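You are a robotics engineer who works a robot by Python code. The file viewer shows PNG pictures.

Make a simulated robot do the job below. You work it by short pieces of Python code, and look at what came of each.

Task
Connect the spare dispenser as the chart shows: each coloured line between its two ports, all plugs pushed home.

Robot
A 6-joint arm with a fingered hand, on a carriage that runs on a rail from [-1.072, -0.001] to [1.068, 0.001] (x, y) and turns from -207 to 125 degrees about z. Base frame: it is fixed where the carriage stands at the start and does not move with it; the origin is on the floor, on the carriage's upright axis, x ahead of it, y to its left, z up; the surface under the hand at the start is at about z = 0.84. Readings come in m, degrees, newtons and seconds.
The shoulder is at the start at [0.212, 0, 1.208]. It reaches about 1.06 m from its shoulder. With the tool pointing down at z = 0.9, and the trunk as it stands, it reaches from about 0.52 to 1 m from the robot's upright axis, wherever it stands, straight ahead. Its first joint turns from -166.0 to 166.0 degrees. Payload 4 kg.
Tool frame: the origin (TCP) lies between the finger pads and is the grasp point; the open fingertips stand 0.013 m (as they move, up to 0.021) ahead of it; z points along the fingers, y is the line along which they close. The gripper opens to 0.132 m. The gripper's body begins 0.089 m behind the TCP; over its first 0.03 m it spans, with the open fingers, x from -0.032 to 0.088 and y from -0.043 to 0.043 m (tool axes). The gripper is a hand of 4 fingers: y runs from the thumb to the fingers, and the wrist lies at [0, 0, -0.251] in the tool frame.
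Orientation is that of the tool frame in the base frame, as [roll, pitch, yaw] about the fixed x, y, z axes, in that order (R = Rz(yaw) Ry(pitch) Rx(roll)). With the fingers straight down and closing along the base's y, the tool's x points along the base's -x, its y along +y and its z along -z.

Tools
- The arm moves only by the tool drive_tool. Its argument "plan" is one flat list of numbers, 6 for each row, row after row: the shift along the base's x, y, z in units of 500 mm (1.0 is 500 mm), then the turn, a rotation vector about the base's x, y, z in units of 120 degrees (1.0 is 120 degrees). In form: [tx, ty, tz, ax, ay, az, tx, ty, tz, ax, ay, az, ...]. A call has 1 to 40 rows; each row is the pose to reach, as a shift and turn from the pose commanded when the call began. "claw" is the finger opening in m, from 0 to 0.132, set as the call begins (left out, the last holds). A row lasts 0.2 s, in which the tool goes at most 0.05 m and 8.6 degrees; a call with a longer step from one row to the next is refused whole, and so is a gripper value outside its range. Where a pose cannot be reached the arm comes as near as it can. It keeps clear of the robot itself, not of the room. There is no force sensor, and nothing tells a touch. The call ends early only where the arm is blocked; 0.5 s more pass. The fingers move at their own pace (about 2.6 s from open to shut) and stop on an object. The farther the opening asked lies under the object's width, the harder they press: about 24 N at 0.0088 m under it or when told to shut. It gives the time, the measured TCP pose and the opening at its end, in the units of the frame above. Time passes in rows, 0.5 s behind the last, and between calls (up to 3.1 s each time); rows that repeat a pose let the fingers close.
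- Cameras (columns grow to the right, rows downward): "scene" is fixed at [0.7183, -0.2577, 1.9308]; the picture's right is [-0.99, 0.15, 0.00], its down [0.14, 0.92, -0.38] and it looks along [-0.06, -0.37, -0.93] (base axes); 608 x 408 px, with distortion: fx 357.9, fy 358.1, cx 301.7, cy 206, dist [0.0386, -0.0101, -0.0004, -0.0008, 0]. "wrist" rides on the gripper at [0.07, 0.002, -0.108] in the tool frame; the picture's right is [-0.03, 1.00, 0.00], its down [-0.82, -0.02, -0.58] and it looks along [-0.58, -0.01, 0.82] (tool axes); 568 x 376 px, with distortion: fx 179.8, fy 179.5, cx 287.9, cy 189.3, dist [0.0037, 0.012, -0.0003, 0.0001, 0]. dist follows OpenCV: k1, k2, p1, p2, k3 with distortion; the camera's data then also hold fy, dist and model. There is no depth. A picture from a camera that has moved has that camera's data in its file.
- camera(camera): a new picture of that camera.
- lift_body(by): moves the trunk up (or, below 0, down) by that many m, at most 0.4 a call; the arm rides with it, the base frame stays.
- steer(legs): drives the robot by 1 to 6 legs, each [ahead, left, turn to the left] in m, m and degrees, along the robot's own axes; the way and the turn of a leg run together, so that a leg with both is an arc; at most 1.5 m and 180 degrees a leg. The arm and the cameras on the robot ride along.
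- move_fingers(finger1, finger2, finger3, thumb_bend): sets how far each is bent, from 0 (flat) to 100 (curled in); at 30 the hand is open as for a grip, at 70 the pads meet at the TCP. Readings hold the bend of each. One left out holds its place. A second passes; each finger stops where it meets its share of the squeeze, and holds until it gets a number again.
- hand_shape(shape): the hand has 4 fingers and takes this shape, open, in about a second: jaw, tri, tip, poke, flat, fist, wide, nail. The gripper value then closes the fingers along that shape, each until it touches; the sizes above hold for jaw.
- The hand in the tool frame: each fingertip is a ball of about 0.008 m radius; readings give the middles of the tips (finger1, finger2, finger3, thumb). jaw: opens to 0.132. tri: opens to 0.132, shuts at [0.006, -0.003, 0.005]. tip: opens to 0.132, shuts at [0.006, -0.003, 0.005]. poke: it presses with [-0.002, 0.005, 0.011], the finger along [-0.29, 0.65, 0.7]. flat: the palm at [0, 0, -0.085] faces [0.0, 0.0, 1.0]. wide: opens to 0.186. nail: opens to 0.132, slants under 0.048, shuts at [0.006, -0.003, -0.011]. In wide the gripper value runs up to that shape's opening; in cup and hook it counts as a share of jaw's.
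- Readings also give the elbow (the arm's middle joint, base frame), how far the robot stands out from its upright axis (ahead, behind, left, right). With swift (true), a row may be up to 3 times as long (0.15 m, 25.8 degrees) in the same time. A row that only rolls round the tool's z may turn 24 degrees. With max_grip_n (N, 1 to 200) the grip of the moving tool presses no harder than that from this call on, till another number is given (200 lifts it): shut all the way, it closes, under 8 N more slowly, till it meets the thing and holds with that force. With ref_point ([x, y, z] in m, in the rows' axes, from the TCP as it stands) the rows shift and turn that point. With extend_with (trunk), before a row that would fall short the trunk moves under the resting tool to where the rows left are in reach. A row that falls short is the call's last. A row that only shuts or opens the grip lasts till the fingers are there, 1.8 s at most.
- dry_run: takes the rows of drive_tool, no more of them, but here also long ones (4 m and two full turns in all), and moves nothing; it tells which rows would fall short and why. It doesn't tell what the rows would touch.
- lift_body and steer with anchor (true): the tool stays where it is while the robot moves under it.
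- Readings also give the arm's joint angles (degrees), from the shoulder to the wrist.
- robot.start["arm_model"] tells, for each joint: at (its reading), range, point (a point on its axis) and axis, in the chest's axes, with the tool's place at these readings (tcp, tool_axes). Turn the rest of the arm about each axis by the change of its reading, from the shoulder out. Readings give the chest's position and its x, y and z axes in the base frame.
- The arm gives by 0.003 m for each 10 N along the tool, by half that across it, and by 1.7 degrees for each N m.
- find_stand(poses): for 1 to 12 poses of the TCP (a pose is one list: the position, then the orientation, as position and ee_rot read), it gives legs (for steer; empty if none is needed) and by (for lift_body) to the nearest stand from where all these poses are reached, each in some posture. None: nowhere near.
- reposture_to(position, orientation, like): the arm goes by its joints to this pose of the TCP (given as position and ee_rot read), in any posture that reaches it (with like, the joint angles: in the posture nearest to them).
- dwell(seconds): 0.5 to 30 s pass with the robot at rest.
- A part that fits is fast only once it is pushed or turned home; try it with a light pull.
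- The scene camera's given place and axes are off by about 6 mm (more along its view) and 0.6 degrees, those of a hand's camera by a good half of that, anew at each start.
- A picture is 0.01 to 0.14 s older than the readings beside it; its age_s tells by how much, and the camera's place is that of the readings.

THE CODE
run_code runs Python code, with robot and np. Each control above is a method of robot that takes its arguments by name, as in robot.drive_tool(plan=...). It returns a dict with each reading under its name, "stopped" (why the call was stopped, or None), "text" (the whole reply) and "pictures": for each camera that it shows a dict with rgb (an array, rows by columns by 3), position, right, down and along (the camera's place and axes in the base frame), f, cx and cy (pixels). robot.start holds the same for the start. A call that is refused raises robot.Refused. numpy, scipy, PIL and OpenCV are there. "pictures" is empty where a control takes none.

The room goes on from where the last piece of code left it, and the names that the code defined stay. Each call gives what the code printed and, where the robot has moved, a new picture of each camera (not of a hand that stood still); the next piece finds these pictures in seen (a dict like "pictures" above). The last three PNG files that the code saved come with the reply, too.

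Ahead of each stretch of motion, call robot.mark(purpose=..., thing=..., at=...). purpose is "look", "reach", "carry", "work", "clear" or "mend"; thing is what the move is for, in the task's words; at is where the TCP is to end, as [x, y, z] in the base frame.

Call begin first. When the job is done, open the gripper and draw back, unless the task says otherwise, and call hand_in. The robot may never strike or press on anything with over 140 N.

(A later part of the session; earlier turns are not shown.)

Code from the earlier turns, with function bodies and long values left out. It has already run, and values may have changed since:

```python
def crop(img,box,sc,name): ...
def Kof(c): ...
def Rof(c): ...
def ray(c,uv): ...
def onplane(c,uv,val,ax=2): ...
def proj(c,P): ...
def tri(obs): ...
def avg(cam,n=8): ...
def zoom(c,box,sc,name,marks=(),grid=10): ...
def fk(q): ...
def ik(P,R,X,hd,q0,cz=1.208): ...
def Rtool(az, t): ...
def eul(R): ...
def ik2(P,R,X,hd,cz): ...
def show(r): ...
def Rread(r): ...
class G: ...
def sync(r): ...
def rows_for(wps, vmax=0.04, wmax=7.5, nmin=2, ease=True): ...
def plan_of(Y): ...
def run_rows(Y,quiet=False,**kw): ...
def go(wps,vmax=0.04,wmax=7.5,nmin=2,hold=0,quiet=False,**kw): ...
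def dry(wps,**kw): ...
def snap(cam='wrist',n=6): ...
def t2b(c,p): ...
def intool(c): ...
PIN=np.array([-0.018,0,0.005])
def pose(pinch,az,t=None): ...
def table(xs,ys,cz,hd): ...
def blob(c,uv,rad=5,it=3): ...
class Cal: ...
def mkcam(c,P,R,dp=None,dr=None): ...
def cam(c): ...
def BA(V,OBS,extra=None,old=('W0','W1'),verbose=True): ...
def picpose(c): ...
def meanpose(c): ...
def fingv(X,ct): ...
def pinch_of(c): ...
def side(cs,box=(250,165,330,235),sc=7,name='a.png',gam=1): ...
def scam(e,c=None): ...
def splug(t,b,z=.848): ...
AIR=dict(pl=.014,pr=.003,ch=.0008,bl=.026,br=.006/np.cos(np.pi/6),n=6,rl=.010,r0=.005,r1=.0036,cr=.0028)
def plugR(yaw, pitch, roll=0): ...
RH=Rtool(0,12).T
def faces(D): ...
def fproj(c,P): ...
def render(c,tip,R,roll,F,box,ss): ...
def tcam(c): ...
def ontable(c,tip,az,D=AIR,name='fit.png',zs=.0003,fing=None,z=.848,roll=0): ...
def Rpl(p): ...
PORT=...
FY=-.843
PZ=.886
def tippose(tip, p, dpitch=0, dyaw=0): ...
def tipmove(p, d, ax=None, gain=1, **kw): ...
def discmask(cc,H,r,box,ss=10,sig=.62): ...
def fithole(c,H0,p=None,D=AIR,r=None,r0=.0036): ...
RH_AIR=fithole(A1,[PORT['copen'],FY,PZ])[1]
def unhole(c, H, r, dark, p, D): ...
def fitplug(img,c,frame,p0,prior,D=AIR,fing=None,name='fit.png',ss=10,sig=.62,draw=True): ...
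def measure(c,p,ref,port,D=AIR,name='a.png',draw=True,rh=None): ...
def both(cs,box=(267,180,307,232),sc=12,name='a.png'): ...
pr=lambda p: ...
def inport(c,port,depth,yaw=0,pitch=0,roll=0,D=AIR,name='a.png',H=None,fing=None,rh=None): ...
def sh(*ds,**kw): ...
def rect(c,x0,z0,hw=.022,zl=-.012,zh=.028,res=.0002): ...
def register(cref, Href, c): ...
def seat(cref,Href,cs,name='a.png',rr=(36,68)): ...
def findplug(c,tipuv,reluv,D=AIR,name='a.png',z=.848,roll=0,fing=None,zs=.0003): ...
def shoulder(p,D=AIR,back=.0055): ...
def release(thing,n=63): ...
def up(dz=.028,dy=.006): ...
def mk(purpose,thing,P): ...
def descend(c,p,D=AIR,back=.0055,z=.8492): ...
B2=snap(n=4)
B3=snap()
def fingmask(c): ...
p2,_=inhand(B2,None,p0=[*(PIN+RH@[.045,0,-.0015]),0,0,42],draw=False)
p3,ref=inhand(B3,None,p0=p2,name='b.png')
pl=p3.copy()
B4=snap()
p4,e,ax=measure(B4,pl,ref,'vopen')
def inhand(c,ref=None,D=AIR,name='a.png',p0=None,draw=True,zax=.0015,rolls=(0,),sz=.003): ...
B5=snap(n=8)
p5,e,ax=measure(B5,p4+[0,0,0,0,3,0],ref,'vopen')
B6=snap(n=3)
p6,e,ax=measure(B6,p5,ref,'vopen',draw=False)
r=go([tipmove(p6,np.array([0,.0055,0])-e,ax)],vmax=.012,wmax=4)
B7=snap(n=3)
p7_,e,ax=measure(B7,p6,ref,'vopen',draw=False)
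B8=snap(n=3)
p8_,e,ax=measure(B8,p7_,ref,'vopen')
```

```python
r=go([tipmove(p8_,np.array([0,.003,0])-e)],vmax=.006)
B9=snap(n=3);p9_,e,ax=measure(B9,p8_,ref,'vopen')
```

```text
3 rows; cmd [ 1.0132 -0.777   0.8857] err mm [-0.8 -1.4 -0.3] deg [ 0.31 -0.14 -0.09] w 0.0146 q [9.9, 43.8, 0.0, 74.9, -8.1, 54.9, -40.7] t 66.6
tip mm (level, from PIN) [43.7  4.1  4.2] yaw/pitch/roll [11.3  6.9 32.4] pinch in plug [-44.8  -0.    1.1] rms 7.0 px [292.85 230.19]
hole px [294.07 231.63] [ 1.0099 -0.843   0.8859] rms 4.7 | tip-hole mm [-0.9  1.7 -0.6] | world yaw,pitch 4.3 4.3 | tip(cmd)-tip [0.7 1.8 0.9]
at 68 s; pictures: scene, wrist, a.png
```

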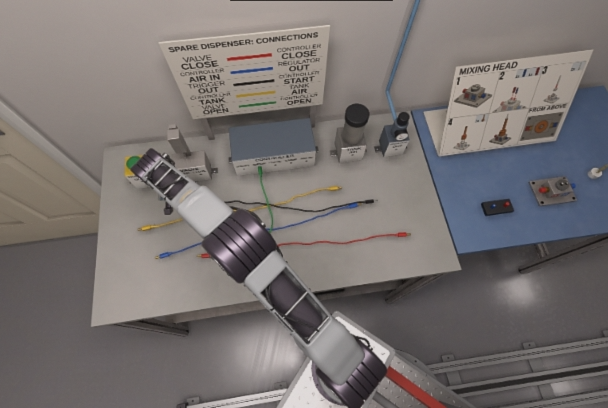

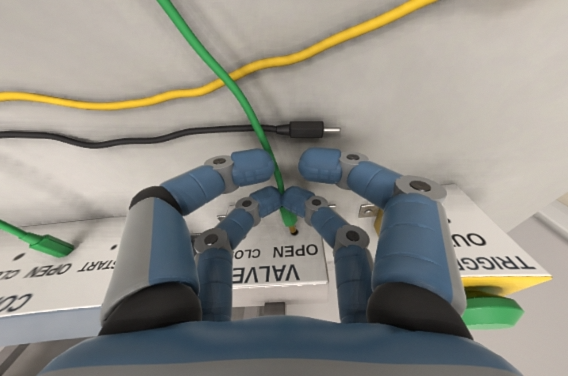

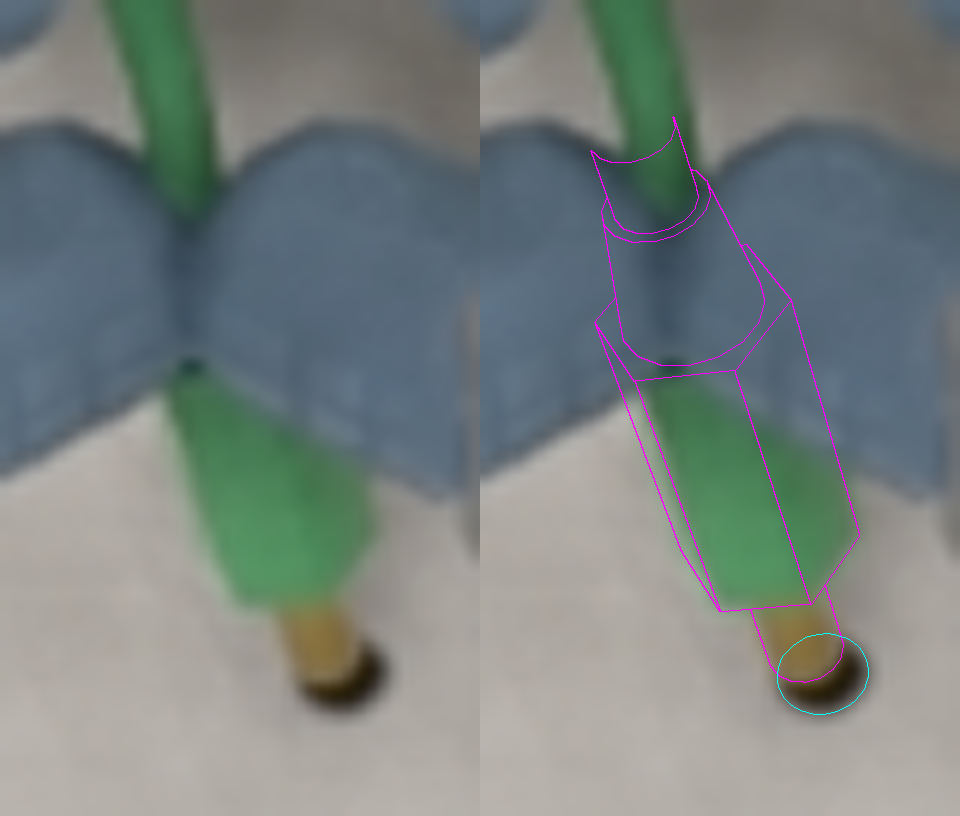

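```python
mk('work','green plug into VALVE OPEN',G.P+[0,-.018,0])
r=sh([.001,-.001,.0005],[.0016,-.0065,.0009],vmax=.004); show(r)
B10=snap(n=4); both([B9,B10],box=(270,190,315,245),sc=12,name='b.png'); _=inhand(B10,ref,p0=p9_,draw=False)
```

```text
4 rows; cmd [ 1.0148 -0.7835  0.8866] err mm [-1.6  1.  -0.3] deg [ 0.31 -0.14 -0.09] w 0.0146 q [10.1, 44.4, 0.0, 73.5, -8.0, 55.6, -41.1] t 68.8
stopped None; clock 68.8; position [1.0132, -0.7825, 0.8863]; ee_rot [-180.0, 9.3, 82.9]; width 0.0146; shape fingers; bend [71.0, 73.0, 68.0, 55.0]; fingertips [[0.0188, 0.0154, -0.0108], [-0.0182, 0.0021, 0.0038], [-0.0174, -0.012, 0.0048], [0.018, -0.0157, -0.0103]]; joint angles [10.1, 44.4, 0.0, 73.5, -8.0, 55.6, -41.1]; chest position [0.6052, -0.2065, 0.9999]; robot x, y, heading [0.3745, 0.0014, -42.0]; 
tip mm (level, from PIN) [43.6  4.2  4.4] yaw/pitch/roll [10.7  6.9 34.8] pinch in plug [-44.7  -0.9   1. ] rms 8.6 px [292.91 230.29]
at 69 s; pictures: scene, wrist, b.png
```

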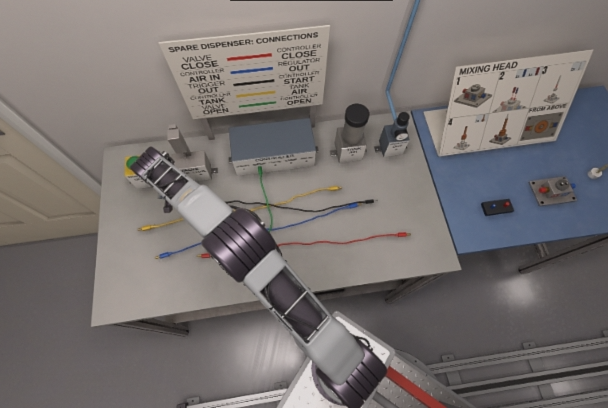

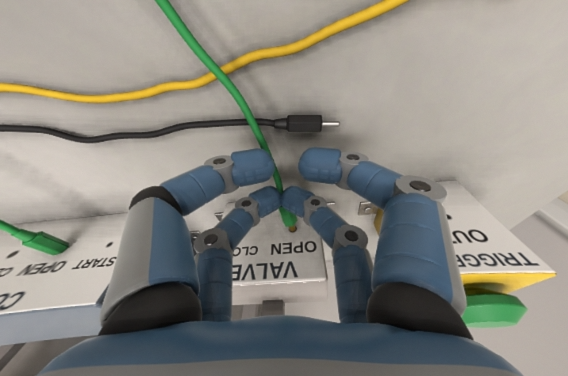

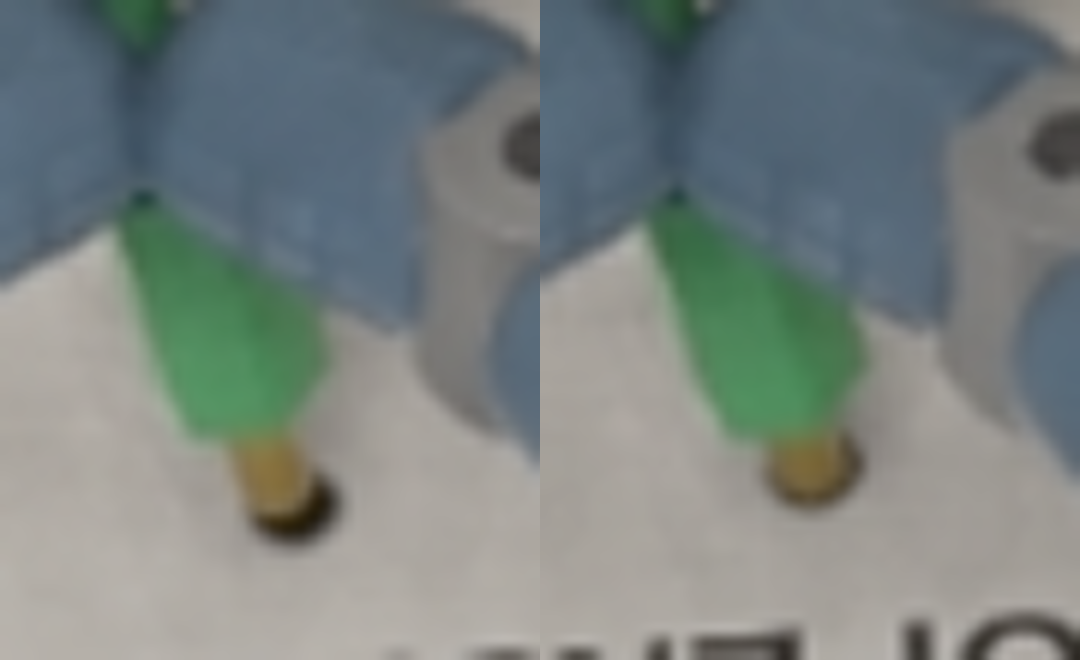

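```python
r=sh([.003,-.0005,.0033],[.0033,-.008,.0036],vmax=.005); show(r)
B11=snap(n=4); both([B10,B11],box=(270,190,315,245),sc=12,name='b.png')
```

```text
4 rows; cmd [ 1.0181 -0.7915  0.8902] err mm [-0.8  3.5 -1.1] deg [ 0.42 -0.06 -0.01] w 0.0147 q [10.2, 45.5, 0.0, 71.0, -7.7, 57.3, -41.5] t 70.3
stopped None; clock 70.3; position [1.0173, -0.788, 0.8891]; ee_rot [-179.9, 9.2, 83.0]; width 0.0147; shape fingers; bend [71.0, 73.0, 68.0, 93.0]; fingertips [[0.0188, 0.0154, -0.0108], [-0.018, 0.0017, 0.0032], [-0.0179, -0.0108, 0.0039], [0.018, -0.0157, -0.0103]]; joint angles [10.2, 45.5, 0.0, 71.0, -7.7, 57.3, -41.5]; chest position [0.6053, -0.2063, 0.9999]; robot x, y, heading [0.3745, 0.0013, -42.0];
at 70 s; pictures: scene, wrist, b.png
```

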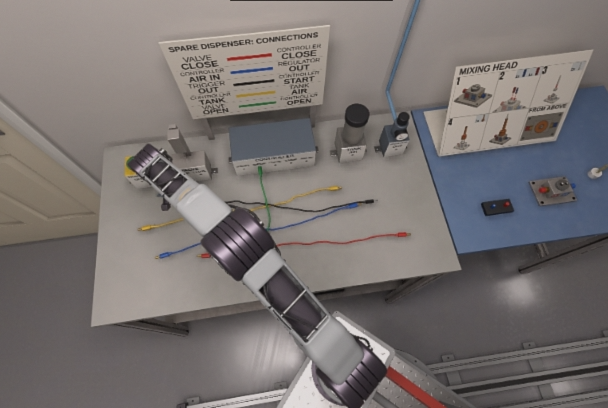

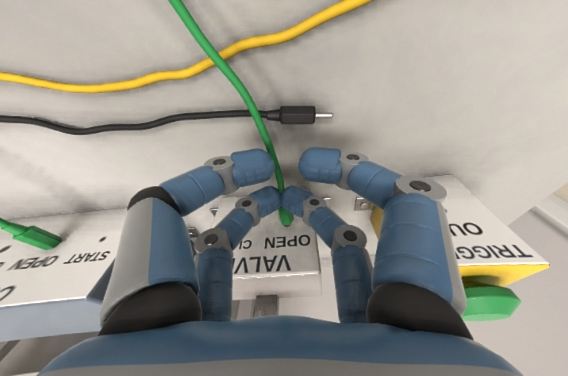

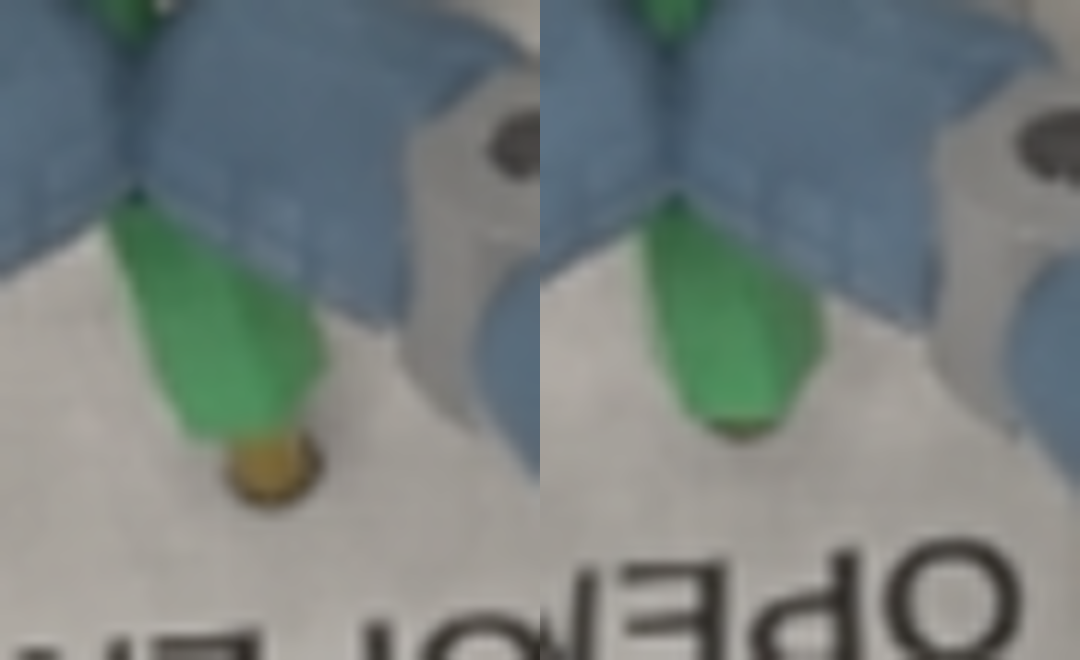

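```python
r=sh([0,-.009,0],vmax=.004); show(r)
B12=snap(); HB=fithole(B4,[PORT['vopen'],FY,PZ],r=RH_AIR)[0]; seat(B4,HB,[B11,B12])
```

```text
4 rows; cmd [ 1.0181 -0.8005  0.8902] err mm [ 0.7  6.9 -0.5] deg [0.75 0.2  0.04] w 0.0146 q [10.5, 46.4, 0.0, 69.2, -7.7, 58.5, -41.9] t 71.3
stopped None; clock 71.3; position [1.0188, -0.7936, 0.8897]; ee_rot [-179.6, 8.9, 83.1]; width 0.0146; shape fingers; bend [71.0, 73.0, 69.0, 98.0]; fingertips [[0.0188, 0.0154, -0.0108], [-0.018, 0.0017, 0.0032], [-0.0175, -0.0111, 0.0047], [0.018, -0.0157, -0.0103]]; joint angles [10.5, 46.4, 0.0, 69.2, -7.7, 58.5, -41.9]; chest position [0.6039, -0.2072, 1.0012]; robot x, y, heading [0.3745, 0.0014, -42.0]; 
[ 1.009  -0.843   0.8856] 0.96 pinch [ 1.0149 -0.8071  0.887 ]
[ 1.0098 -0.843   0.8854] 0.97 pinch [ 1.0157 -0.8117  0.8868]
at 71 s; pictures: scene, wrist, a.png
```

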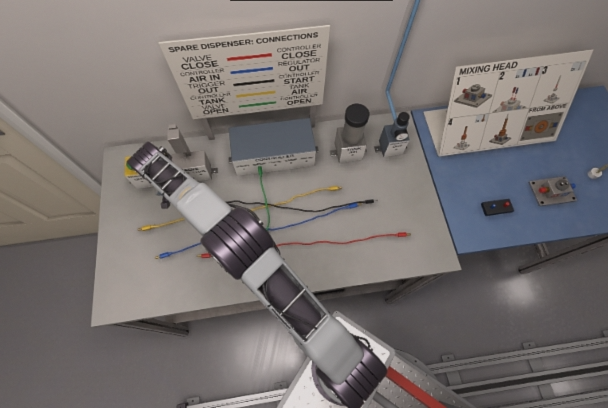

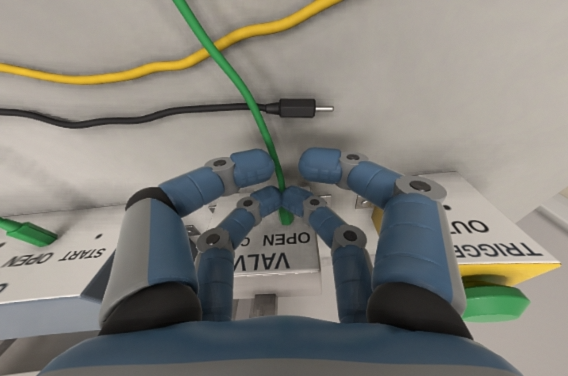

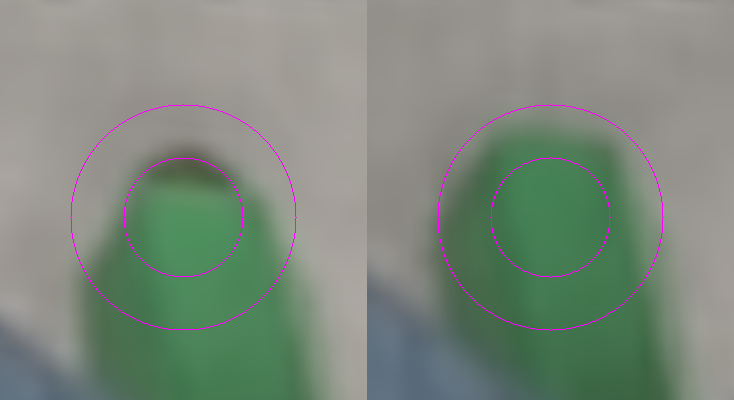

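```python
r=sh([0,.0102,0],vmax=.006); show(r)
B13=snap(); seat(B4,HB,[B12,B13])
```

```text
4 rows; cmd [ 1.0181 -0.7903  0.8902] err mm [-2.7 -1.3  0.3] deg [-0.08  0.   -0.11] w 0.0146 q [10.3, 45.5, 0.0, 70.8, -8.1, 57.1, -41.3] t 72.6
stopped None; clock 72.6; position [1.0154, -0.7916, 0.8905]; ee_rot [-179.9, 9.7, 82.9]; width 0.0146; shape fingers; bend [71.0, 72.0, 69.0, 99.0]; fingertips [[0.0188, 0.0154, -0.0108], [-0.0184, 0.0015, 0.0041], [-0.0183, -0.0089, 0.0049], [0.018, -0.0157, -0.0103]]; joint angles [10.3, 45.5, 0.0, 70.8, -8.1, 57.1, -41.3]; chest position [0.6034, -0.2077, 1.0004]; robot x, y, heading [0.3745, 0.0013, -42.0]; 
[ 1.0098 -0.843   0.8854] 0.97 pinch [ 1.0157 -0.8117  0.8868]
[ 1.0096 -0.843   0.8852] 0.96 pinch [ 1.014  -0.8102  0.8881]
at 73 s; pictures: scene, wrist, a.png
```

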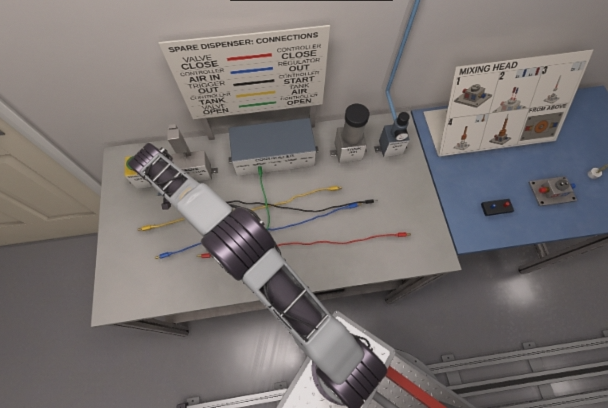

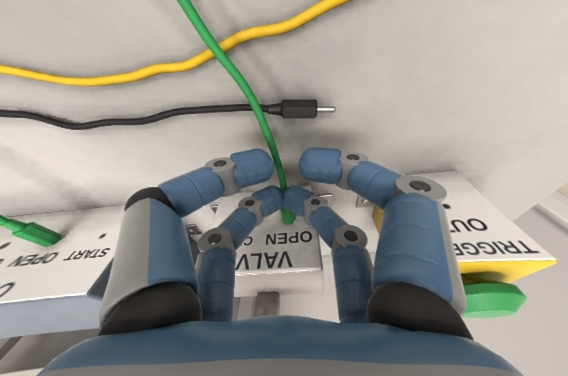

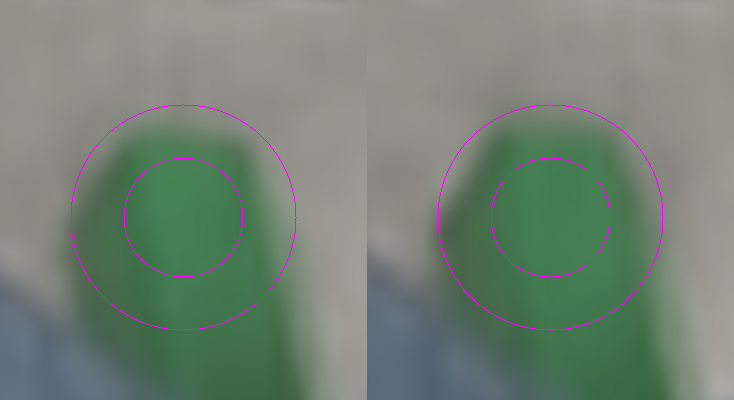

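```python
zoom(B13,(255,85,345,130),12,'b.png')
release('green plug in VALVE OPEN')
mk('reach','black line, near plug',pose([.442,-.686,.85],179,4)[0])
wp=[up(.03,.008),pose([.90,-.735,.96],-108,10),pose([.62,-.69,.96],-155,7),pose([.445,-.686,.895],179,4)]
dry(wp)
r=go(wp,vmax=.042); show(r)
C1=snap();S2=snap('scene')
zoom(S2,(120,140,340,290),6,'a.png')
```

```text
every row is in reach
fingertips at the last pose, as now bent (base frame): [[0.481, -0.702, 0.908], [0.444, -0.705, 0.895], [0.445, -0.666, 0.895], [0.481, -0.672, 0.908]]
17 rows; cmd [ 0.4633 -0.6863  0.8987] err mm [-0.5 -0.5  0.5] deg [ 0.2  -0.   -0.11] w 0.0146 q [62.4, 21.9, 0.0, 111.5, -5.4, 46.1, -9.7] t 77.3
stopped None; clock 77.3; position [0.4628, -0.6868, 0.8992]; ee_rot [-179.8, 4.0, -1.1]; width 0.0146; shape fingers; bend [71.0, 63.0, 63.0, 52.0]; fingertips [[0.0188, 0.0154, -0.0108], [-0.0176, 0.0184, 0.005], [-0.0187, -0.0194, 0.0047], [0.018, -0.0157, -0.0103]]; joint angles [62.4, 21.9, 0.0, 111.5, -5.4, 46.1, -9.7]; chest position [0.6037, -0.2074, 1.0005]; robot x, y, heading [0.3745, 0.0014, -42.0];
at 77 s; pictures: scene, wrist, b.png, a.png
```

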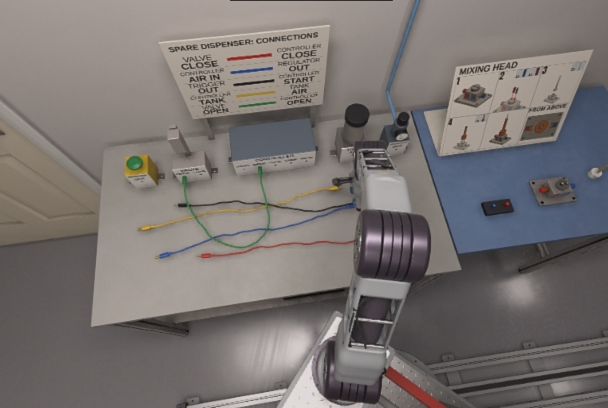

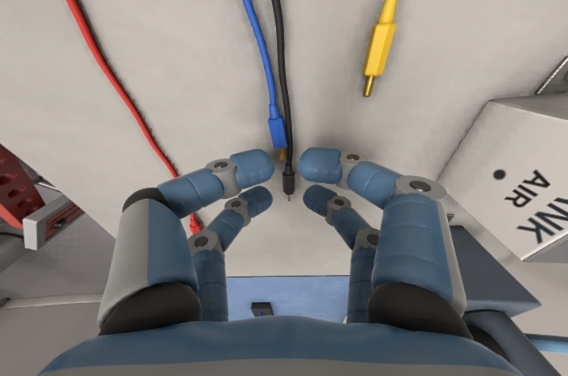

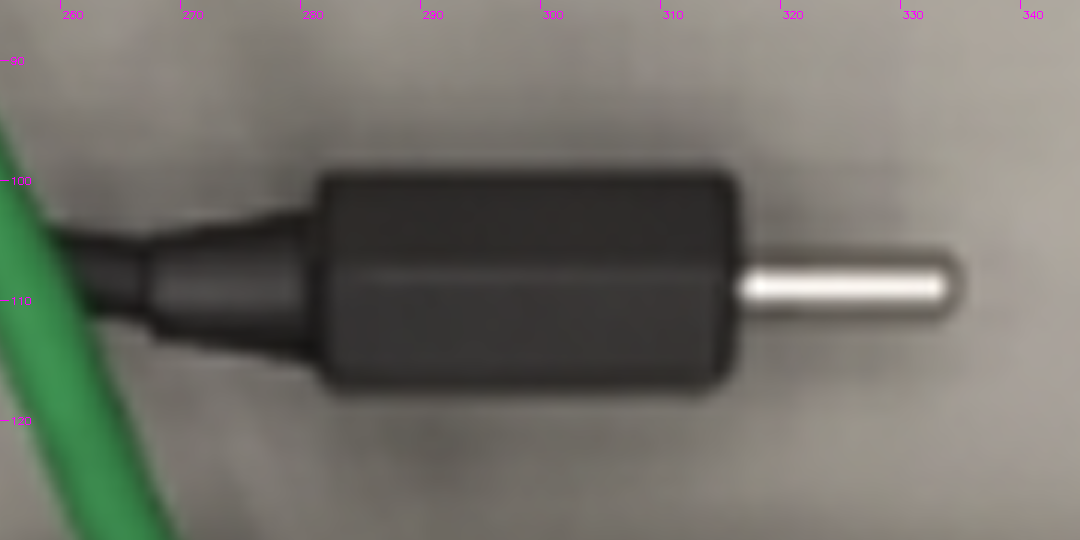

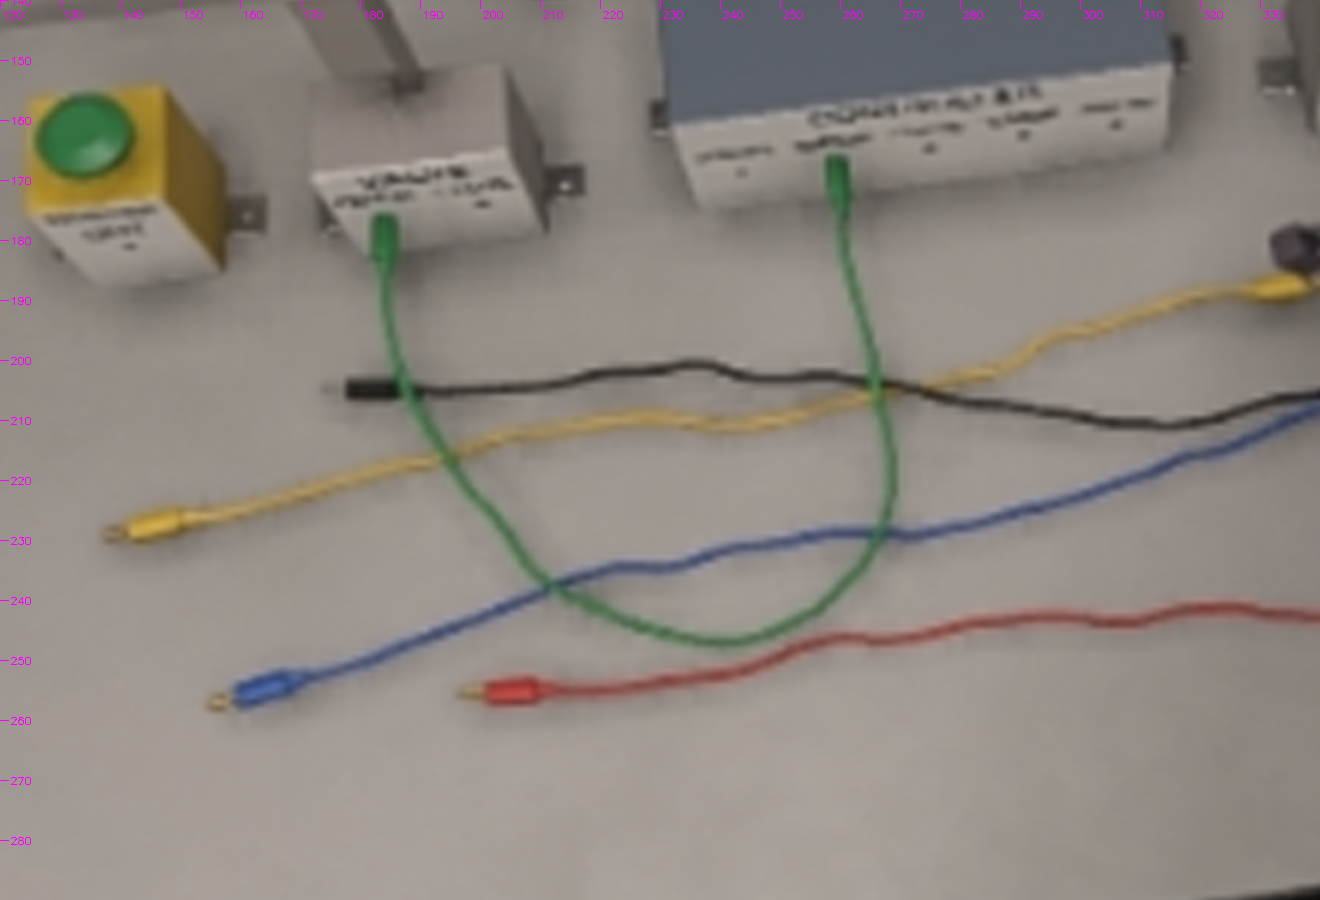

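```python
for a in(.0095,.0105,.0115):
    JK=dict(pl=.014,pr=.002,ch=.0008,bl=.026,br=a/2**.5,n=4,rl=.010,r0=.0045,r1=.003,cr=.0024)
    print(a); pb_=findplug(B13,(335,108.7),(267,108.8),JK,name='b.png',z=.8415+a/2,roll=45)
    u=proj(cam(C1),[[.397,-.685,.847],[.447,-.686,.847]]); pk=findplug(C1,(289,201),(289.5,165),JK,z=.8415+a/2,roll=45,fing=[(259,167,18),(316,165,20),(281,155,5)],name='a.png')
zoom(C1,(255,105,315,210),9,'c.png')
```

```text
0.0095
by hand: len 0.0504 az -8.3 | fit tip [ 1.0564 -0.7641  0.846 ] az,pitch,roll [-8.4  0.3 52.5] rms 6.5
by hand: len 0.0497 az 177.2 | fit tip [ 0.3949 -0.6837  0.8463] az,pitch,roll [178.3   0.1  12.5] rms 5.7
0.0105
by hand: len 0.0502 az -8.3 | fit tip [ 1.0562 -0.7637  0.8467] az,pitch,roll [-8.4  0.2 37.9] rms 7.1
by hand: len 0.0496 az 177.2 | fit tip [ 0.3956 -0.6836  0.8466] az,pitch,roll [178.1   0.1  27.4] rms 7.1
0.0115
by hand: len 0.0501 az -8.3 | fit tip [ 1.0562 -0.7636  0.8469] az,pitch,roll [-8.4  0.4 29.4] rms 7.5
by hand: len 0.0494 az 177.2 | fit tip [ 0.3964 -0.6845  0.8472] az,pitch,roll [178.9   0.1  53.2] rms 8.5
at 77 s; pictures: a.png, c.png
```

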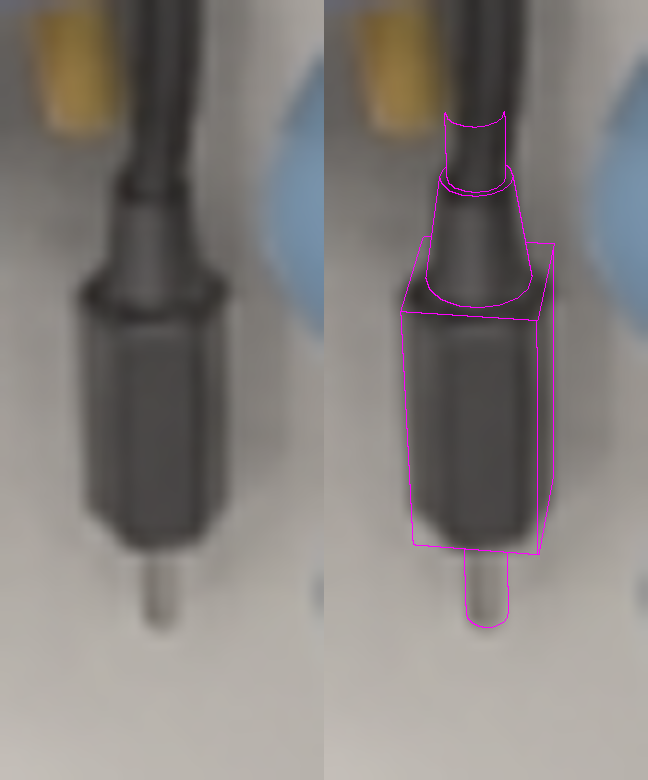

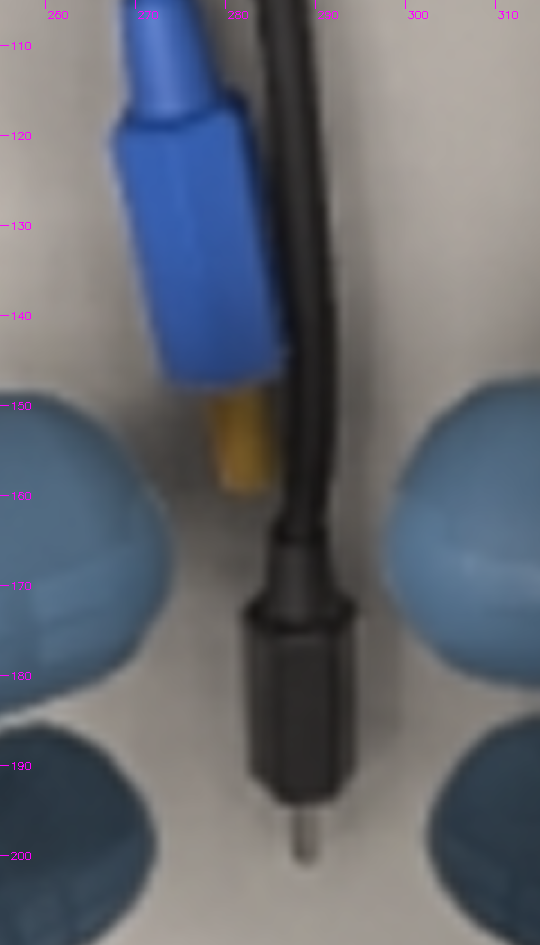

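```python
for br,bl in((.0060,.026),(.0064,.026),(.0064,.025),(.0068,.025)):
    JK=dict(pl=.0142,pr=.0019,ch=.0008,bl=bl,br=br,n=6,rl=.010,r0=.0045,r1=.003,cr=.0024)
    print(br,bl); pb_=findplug(B13,(335,108.7),(267,108.8),JK,name='b.png',z=.8475,roll=[0,20,-20])
    pk=findplug(C1,(289,201),(289.5,165),JK,z=.8475,roll=30,fing=[(259,167,18),(316,165,20),(281,155,5)],name='a.png')
```

```text
0.006 0.026
by hand: len 0.05 az -8.3 | fit tip [ 1.0564 -0.7635  0.8475] az,pitch,roll [-8.6  0.  12.8] rms 8.4
by hand: len 0.0493 az 177.2 | fit tip [ 0.3962 -0.6841  0.8475] az,pitch,roll [178.6  -0.4  36.8] rms 6.8
0.0064 0.026
by hand: len 0.05 az -8.3 | fit tip [ 1.0564 -0.7636  0.8473] az,pitch,roll [-8.2  0.8 20.1] rms 6.8
by hand: len 0.0493 az 177.2 | fit tip [ 0.3963 -0.6839  0.8474] az,pitch,roll [178.6  -0.6  26.5] rms 5.0
0.0064 0.025
by hand: len 0.05 az -8.3 | fit tip [ 1.0561 -0.7635  0.8476] az,pitch,roll [-8.7 -0.6 22.1] rms 6.3
by hand: len 0.0493 az 177.2 | fit tip [ 0.3966 -0.684   0.8477] az,pitch,roll [178.5   0.   25.1] rms 4.5
0.0068 0.025
by hand: len 0.05 az -8.3 | fit tip [ 1.0561 -0.7635  0.8475] az,pitch,roll [-8.5 -0.1 31. ] rms 6.3
by hand: len 0.0493 az 177.2 | fit tip [ 0.3965 -0.6842  0.8473] az,pitch,roll [178.7   0.4  18.4] rms 5.1
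at 77 s; pictures: a.png
```

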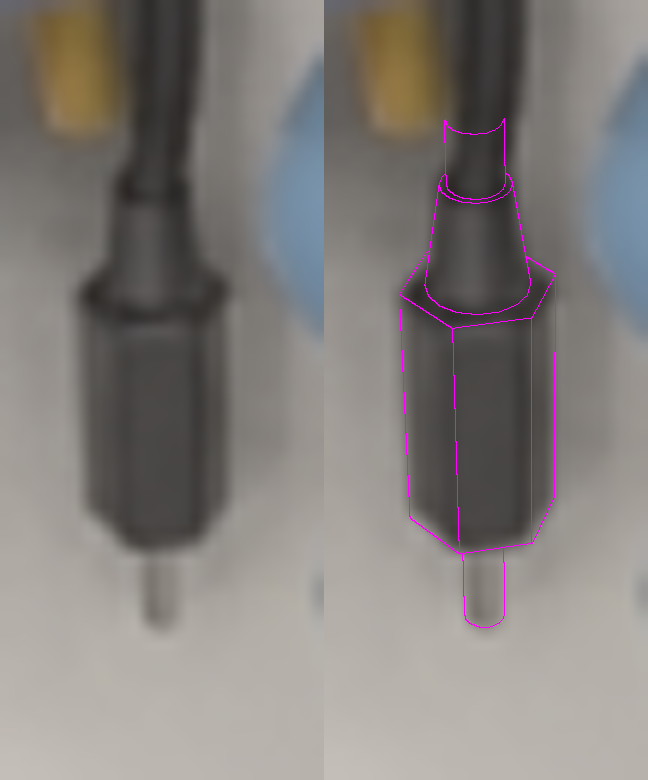

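```python
JK=dict(pl=.0142,pr=.0019,ch=.0008,bl=.025,br=.0064,n=6,rl=.010,r0=.0045,r1=.003,cr=.0024)
pk=findplug(C1,(289,201),(289.5,165),JK,z=.8475,roll=30,fing=[(259,167,18),(316,165,20),(281,155,5)],name='c.png')
def descend(c,p,D=AIR,back=.0055,z=.8490,t=12):
    d=shoulder(p,D,back)-pinch_of(c); q=G.P+G.R@PIN+d; q[2]=z
    dz=p[3]-np.degrees(np.arctan2(-cam(c)['tR'][1,0],-cam(c)['tR'][0,0])); az=np.degrees(np.arctan2(-G.R[1,0],-G.R[0,0]))+(dz+180)%360-180
    return go([pose(q,az,t)],vmax=.016)
def inhand(c,ref=None,D=AIR,name='a.png',p0=None,draw=True,zax=.0015,rolls=(0,),sz=.002):
    pin=c['tips'][1:3].mean(0)*[0,1,0]+PIN;best=None
    for dr in rolls:
        q0=np.array(p0,float)+[0,0,0,0,0,dr]
        if ref is None:
            P,R=meanpose(c); zc=(R.T@[0,0,1])
            pr=lambda p:np.array([((p[:3]-Rpl(p)[:,0]*D['pl']-pin)@zc+zax)/.0004,Rpl(p)[:,0]@zc*57.3/4,(p[5]-q0[5])/30])
        else:
            pr=lambda p:np.r_[((pin-p[:3])@Rpl(p)-ref)/np.array([.0006,.002,sz]),(p[5]-q0[5])/40]
        p,e,sd=fitplug(c['f32'],tcam(c),RH,q0,pr,D,fingmask(c),name,draw=False)
        if best is None or e<best[1]: best=(p,e,pr)
    p,e,pr=best
    if draw: p,e,sd=fitplug(c['f32'],tcam(c),RH,p,pr,D,fingmask(c),name)
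    rf=(pin-p[:3])@Rpl(p); print('tip mm (level, from PIN)',((p[:3]-PIN)@RH*1e3).round(1),'yaw/pitch/roll',p[3:].round(1),'pinch in plug',(rf*1e3).round(1),'rms',round(e,1),'px',proj(tcam(c),p[:3]).round(2))
    return p,rf
def guess(L,pitch=0,roll=0,yaw=0,dz=-.0015): return np.array([*(PIN+RH@plugR(yaw,pitch)@[L,0,dz]),yaw,pitch,roll])
r=descend(C1,pk,JK,back=-.0065,z=.8485,t=4)
C2=snap(n=3)
r=robot.move_fingers(finger2=74,finger3=74); G.r=r; show(r)
C3=snap(); pk3,refk=inhand(C3,None,JK,p0=guess(.0327,8,25),zax=.002,rolls=(0,-20,20)); both([C2,C3],box=(257,165,317,235),sc=10,name='b.png')
```

```text
by hand: len 0.0493 az 177.2 | fit tip [ 0.3966 -0.684   0.8477] az,pitch,roll [178.5   0.   25.1] rms 4.5
5 rows; cmd [ 0.4473 -0.6865  0.8522] err mm [-0.9 -0.6  1.8] deg [ 0.2  -0.   -0.18] w 0.0146 q [64.2, 26.4, 0.0, 112.8, -6.0, 40.2, -10.1] t 78.8
stopped None; clock 79.8; position [0.445, -0.6866, 0.8514]; ee_rot [-179.7, 3.9, -1.7]; width 0.0148; shape fingers; bend [71.0, 68.0, 68.0, 55.0]; fingertips [[0.0188, 0.0154, -0.0108], [-0.0181, 0.0127, 0.004], [-0.0183, -0.013, 0.0038], [0.018, -0.0157, -0.0103]]; joint angles [64.2, 26.5, 0.0, 112.7, -6.0, 40.1, -10.1]; chest position [0.6036, -0.2075, 1.0004]; robot x, y, heading [0.3745, 0.0013, -42.0]; 
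tip mm (level, from PIN) [31.5  0.4  1.6] yaw/pitch/roll [ 0.8  4.9 28.2] pinch in plug [-31.5  -0.1   1.1] rms 6.9 px [288.73 220.93]
at 80 s; pictures: scene, wrist, c.png, a.png, b.png
```

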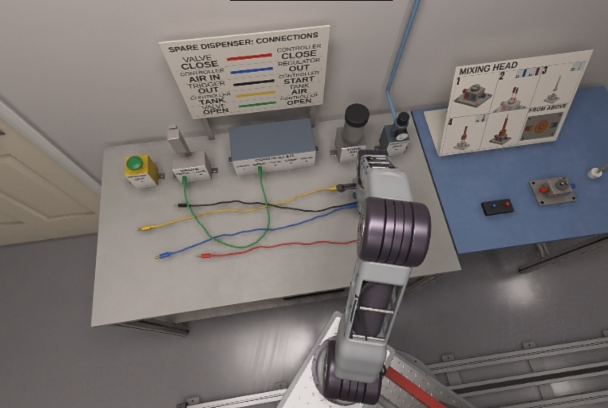

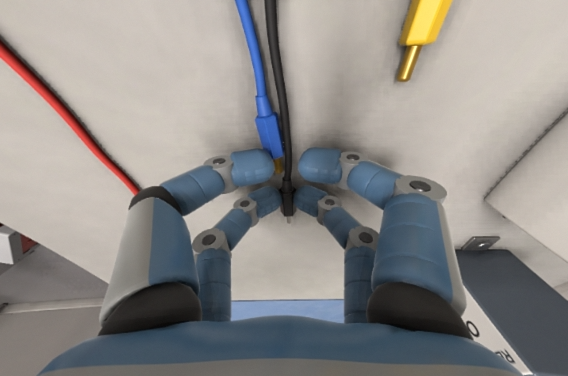

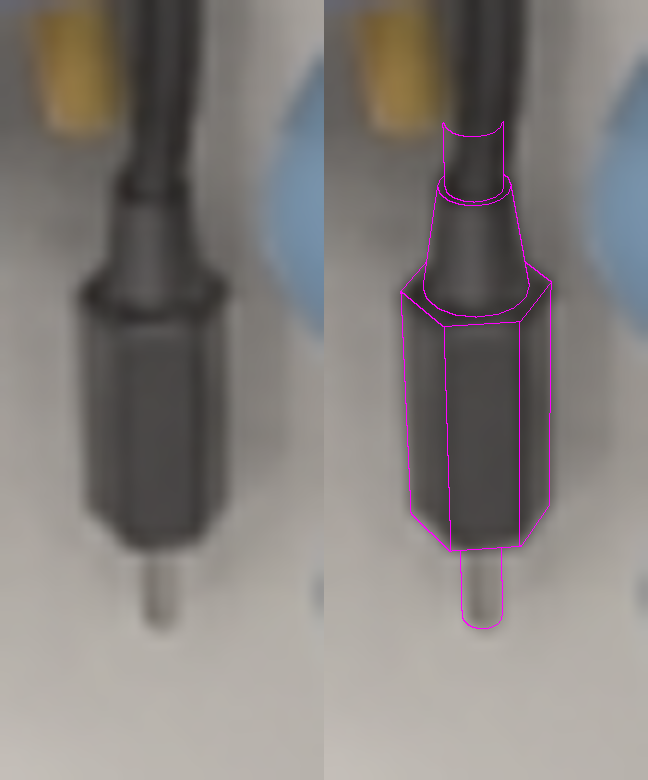

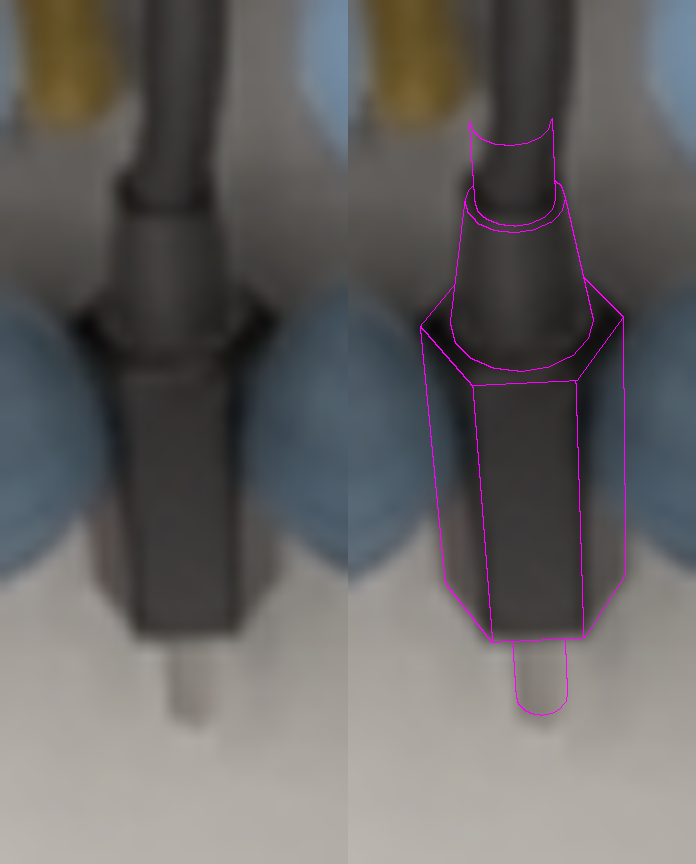

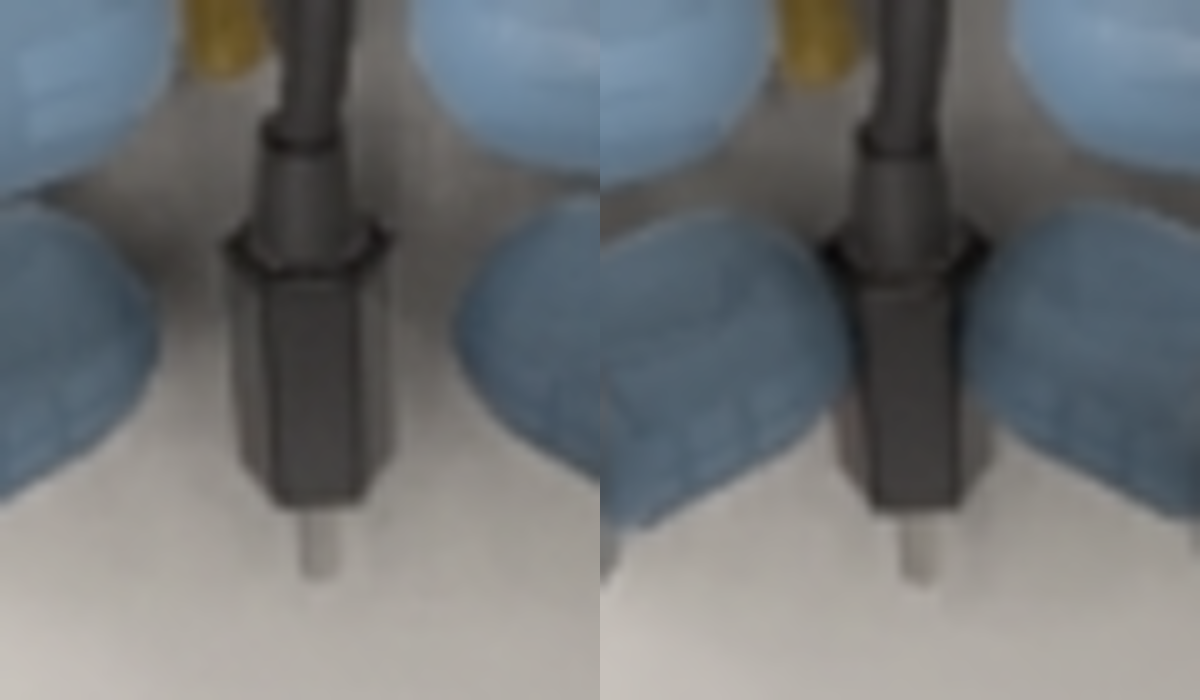

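```python
mk('carry','black line, near plug, to TRIGGER OUT',[1.145,-.795,.888])
wp=[pose([.424,-.688,.875],179,6),pose([.36,-.70,.97],181,18),pose([.275,-.71,1.14],184,38)]
dry(wp,vmax=.032)
r=go(wp,vmax=.032); show(r)
C4=snap(n=3);S3=snap('scene',4)
zoom(S3,(160,140,420,280),5,'a.png'); both([C3,C4],box=(257,165,317,235),sc=8,name='b.png')
```

```text
every row is in reach
fingertips at the last pose, as now bent (base frame): [[0.313, -0.723, 1.13], [0.276, -0.722, 1.141], [0.274, -0.697, 1.141], [0.311, -0.693, 1.13]]
12 rows; cmd [ 0.2922 -0.7088  1.1329] err mm [-0.8 -1.3  1.1] deg [ 0.17 -0.19 -0.22] w 0.0148 q [65.8, 14.6, 0.0, 92.0, -39.6, 63.9, -6.7] t 82.6
stopped None; clock 82.6; position [0.2914, -0.7101, 1.134]; ee_rot [-179.8, 37.8, 3.9]; width 0.0148; shape fingers; bend [71.0, 71.0, 71.0, 55.0]; fingertips [[0.0188, 0.0154, -0.0108], [-0.0181, 0.0077, 0.0033], [-0.0182, -0.0084, 0.0016], [0.018, -0.0157, -0.0103]]; joint angles [65.8, 14.6, 0.0, 92.0, -39.6, 63.9, -6.7]; chest position [0.6036, -0.2075, 1.0004]; robot x, y, heading [0.3745, 0.0013, -42.0];
at 83 s; pictures: scene, wrist, a.png, b.png
```

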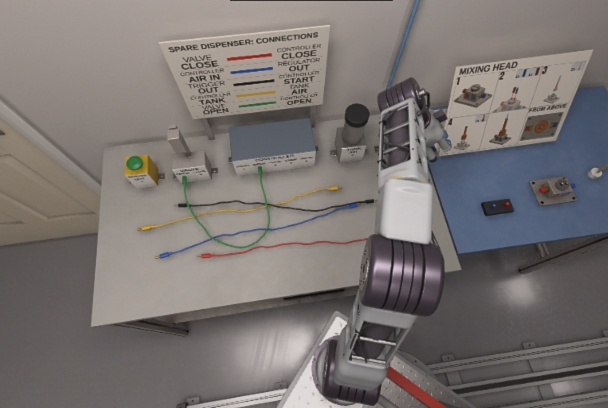

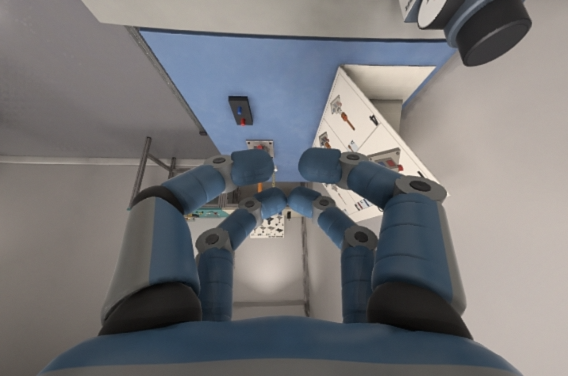

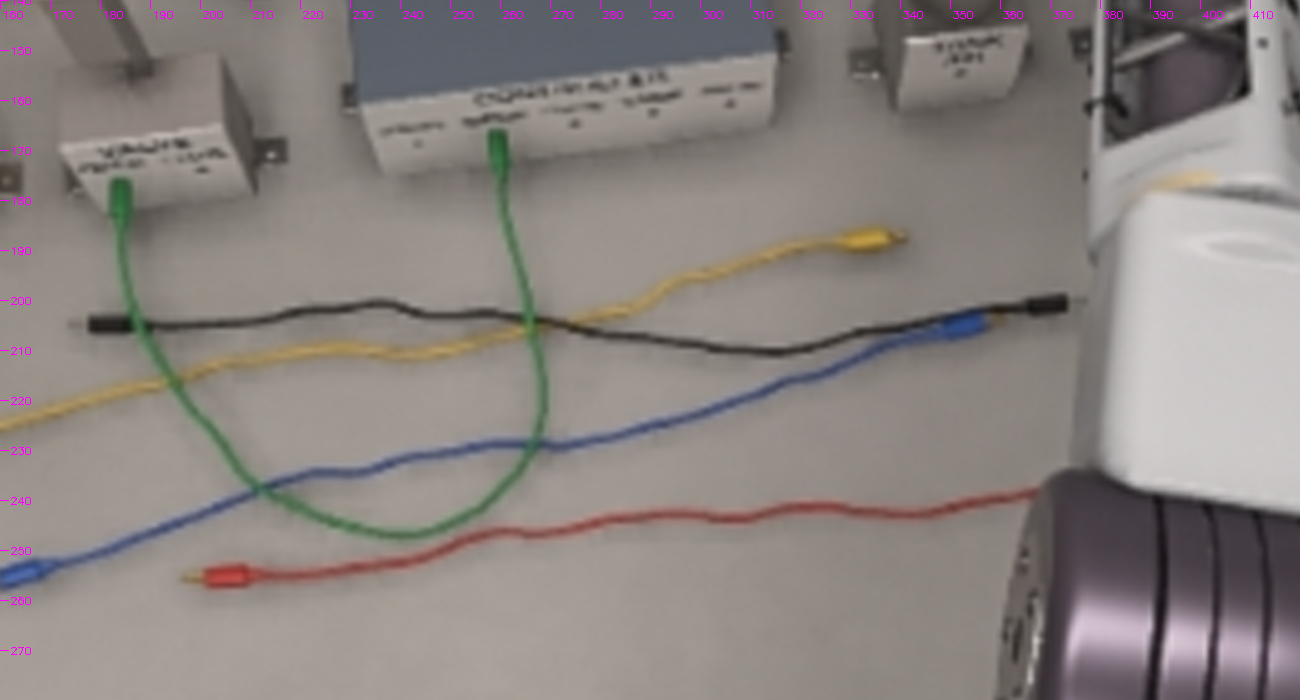

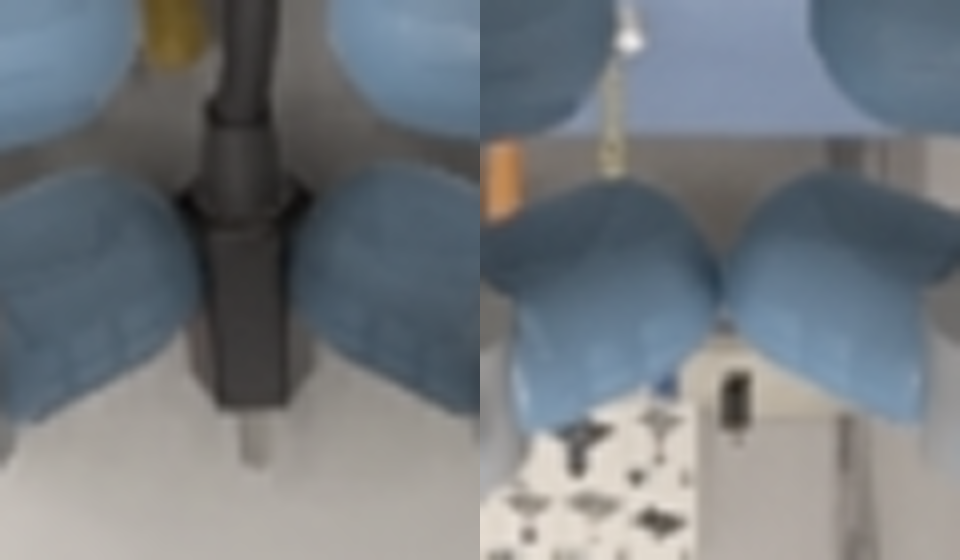

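```python
NF=np.array([-.018,0,-.011]);NR=np.array([.018,0,-.011])
def poseN(pt,az,t=0,P=NF):
    R=Rtool(az,t); return (np.array(pt,float)-R@P,R)
mk('mend','black line, near plug: grip anew and draw it clear of the blue plug',poseN([.424,-.685,.847],178.5,0,NR)[0])
r=go([poseN([.38,-.69,.96],179,10,NR),poseN([.424,-.685,.878],178.5,0,NR)],vmax=.042,claw=.024); show(r)
C5=snap(n=4); u=proj(cam(C5),[[.3966,-.684,.8475],[.4458,-.6853,.8475]]); print(u)
zoom(C5,(215,130,360,250),8,'b.png',marks=u)
```

```text
9 rows; cmd [ 0.406  -0.6845  0.867 ] err mm [-0.4 -0.9 -1.8] deg [-0.09  0.2   0.  ] w 0.0229 q [70.4, 26.9, 0.0, 109.1, -0.2, 43.9, -20.9] t 84.7
stopped None; clock 84.7; position [0.4056, -0.6854, 0.8652]; ee_rot [179.9, 0.2, -1.5]; width 0.0229; shape nail; bend [68.0, 68.0, 68.0, 52.0]; fingertips [[0.0175, 0.02, -0.0107], [-0.0179, 0.0205, -0.0112], [-0.0183, -0.0198, -0.0104], [0.0179, -0.0209, -0.0106]]; joint angles [70.4, 26.9, 0.0, 109.1, -0.2, 43.9, -20.9]; chest position [0.6036, -0.2075, 1.0004]; robot x, y, heading [0.3745, 0.0013, -42.0]; 
[[287.2129 178.8396]
 [285.3967 115.5204]]
at 85 s; pictures: scene, wrist, b.png
```

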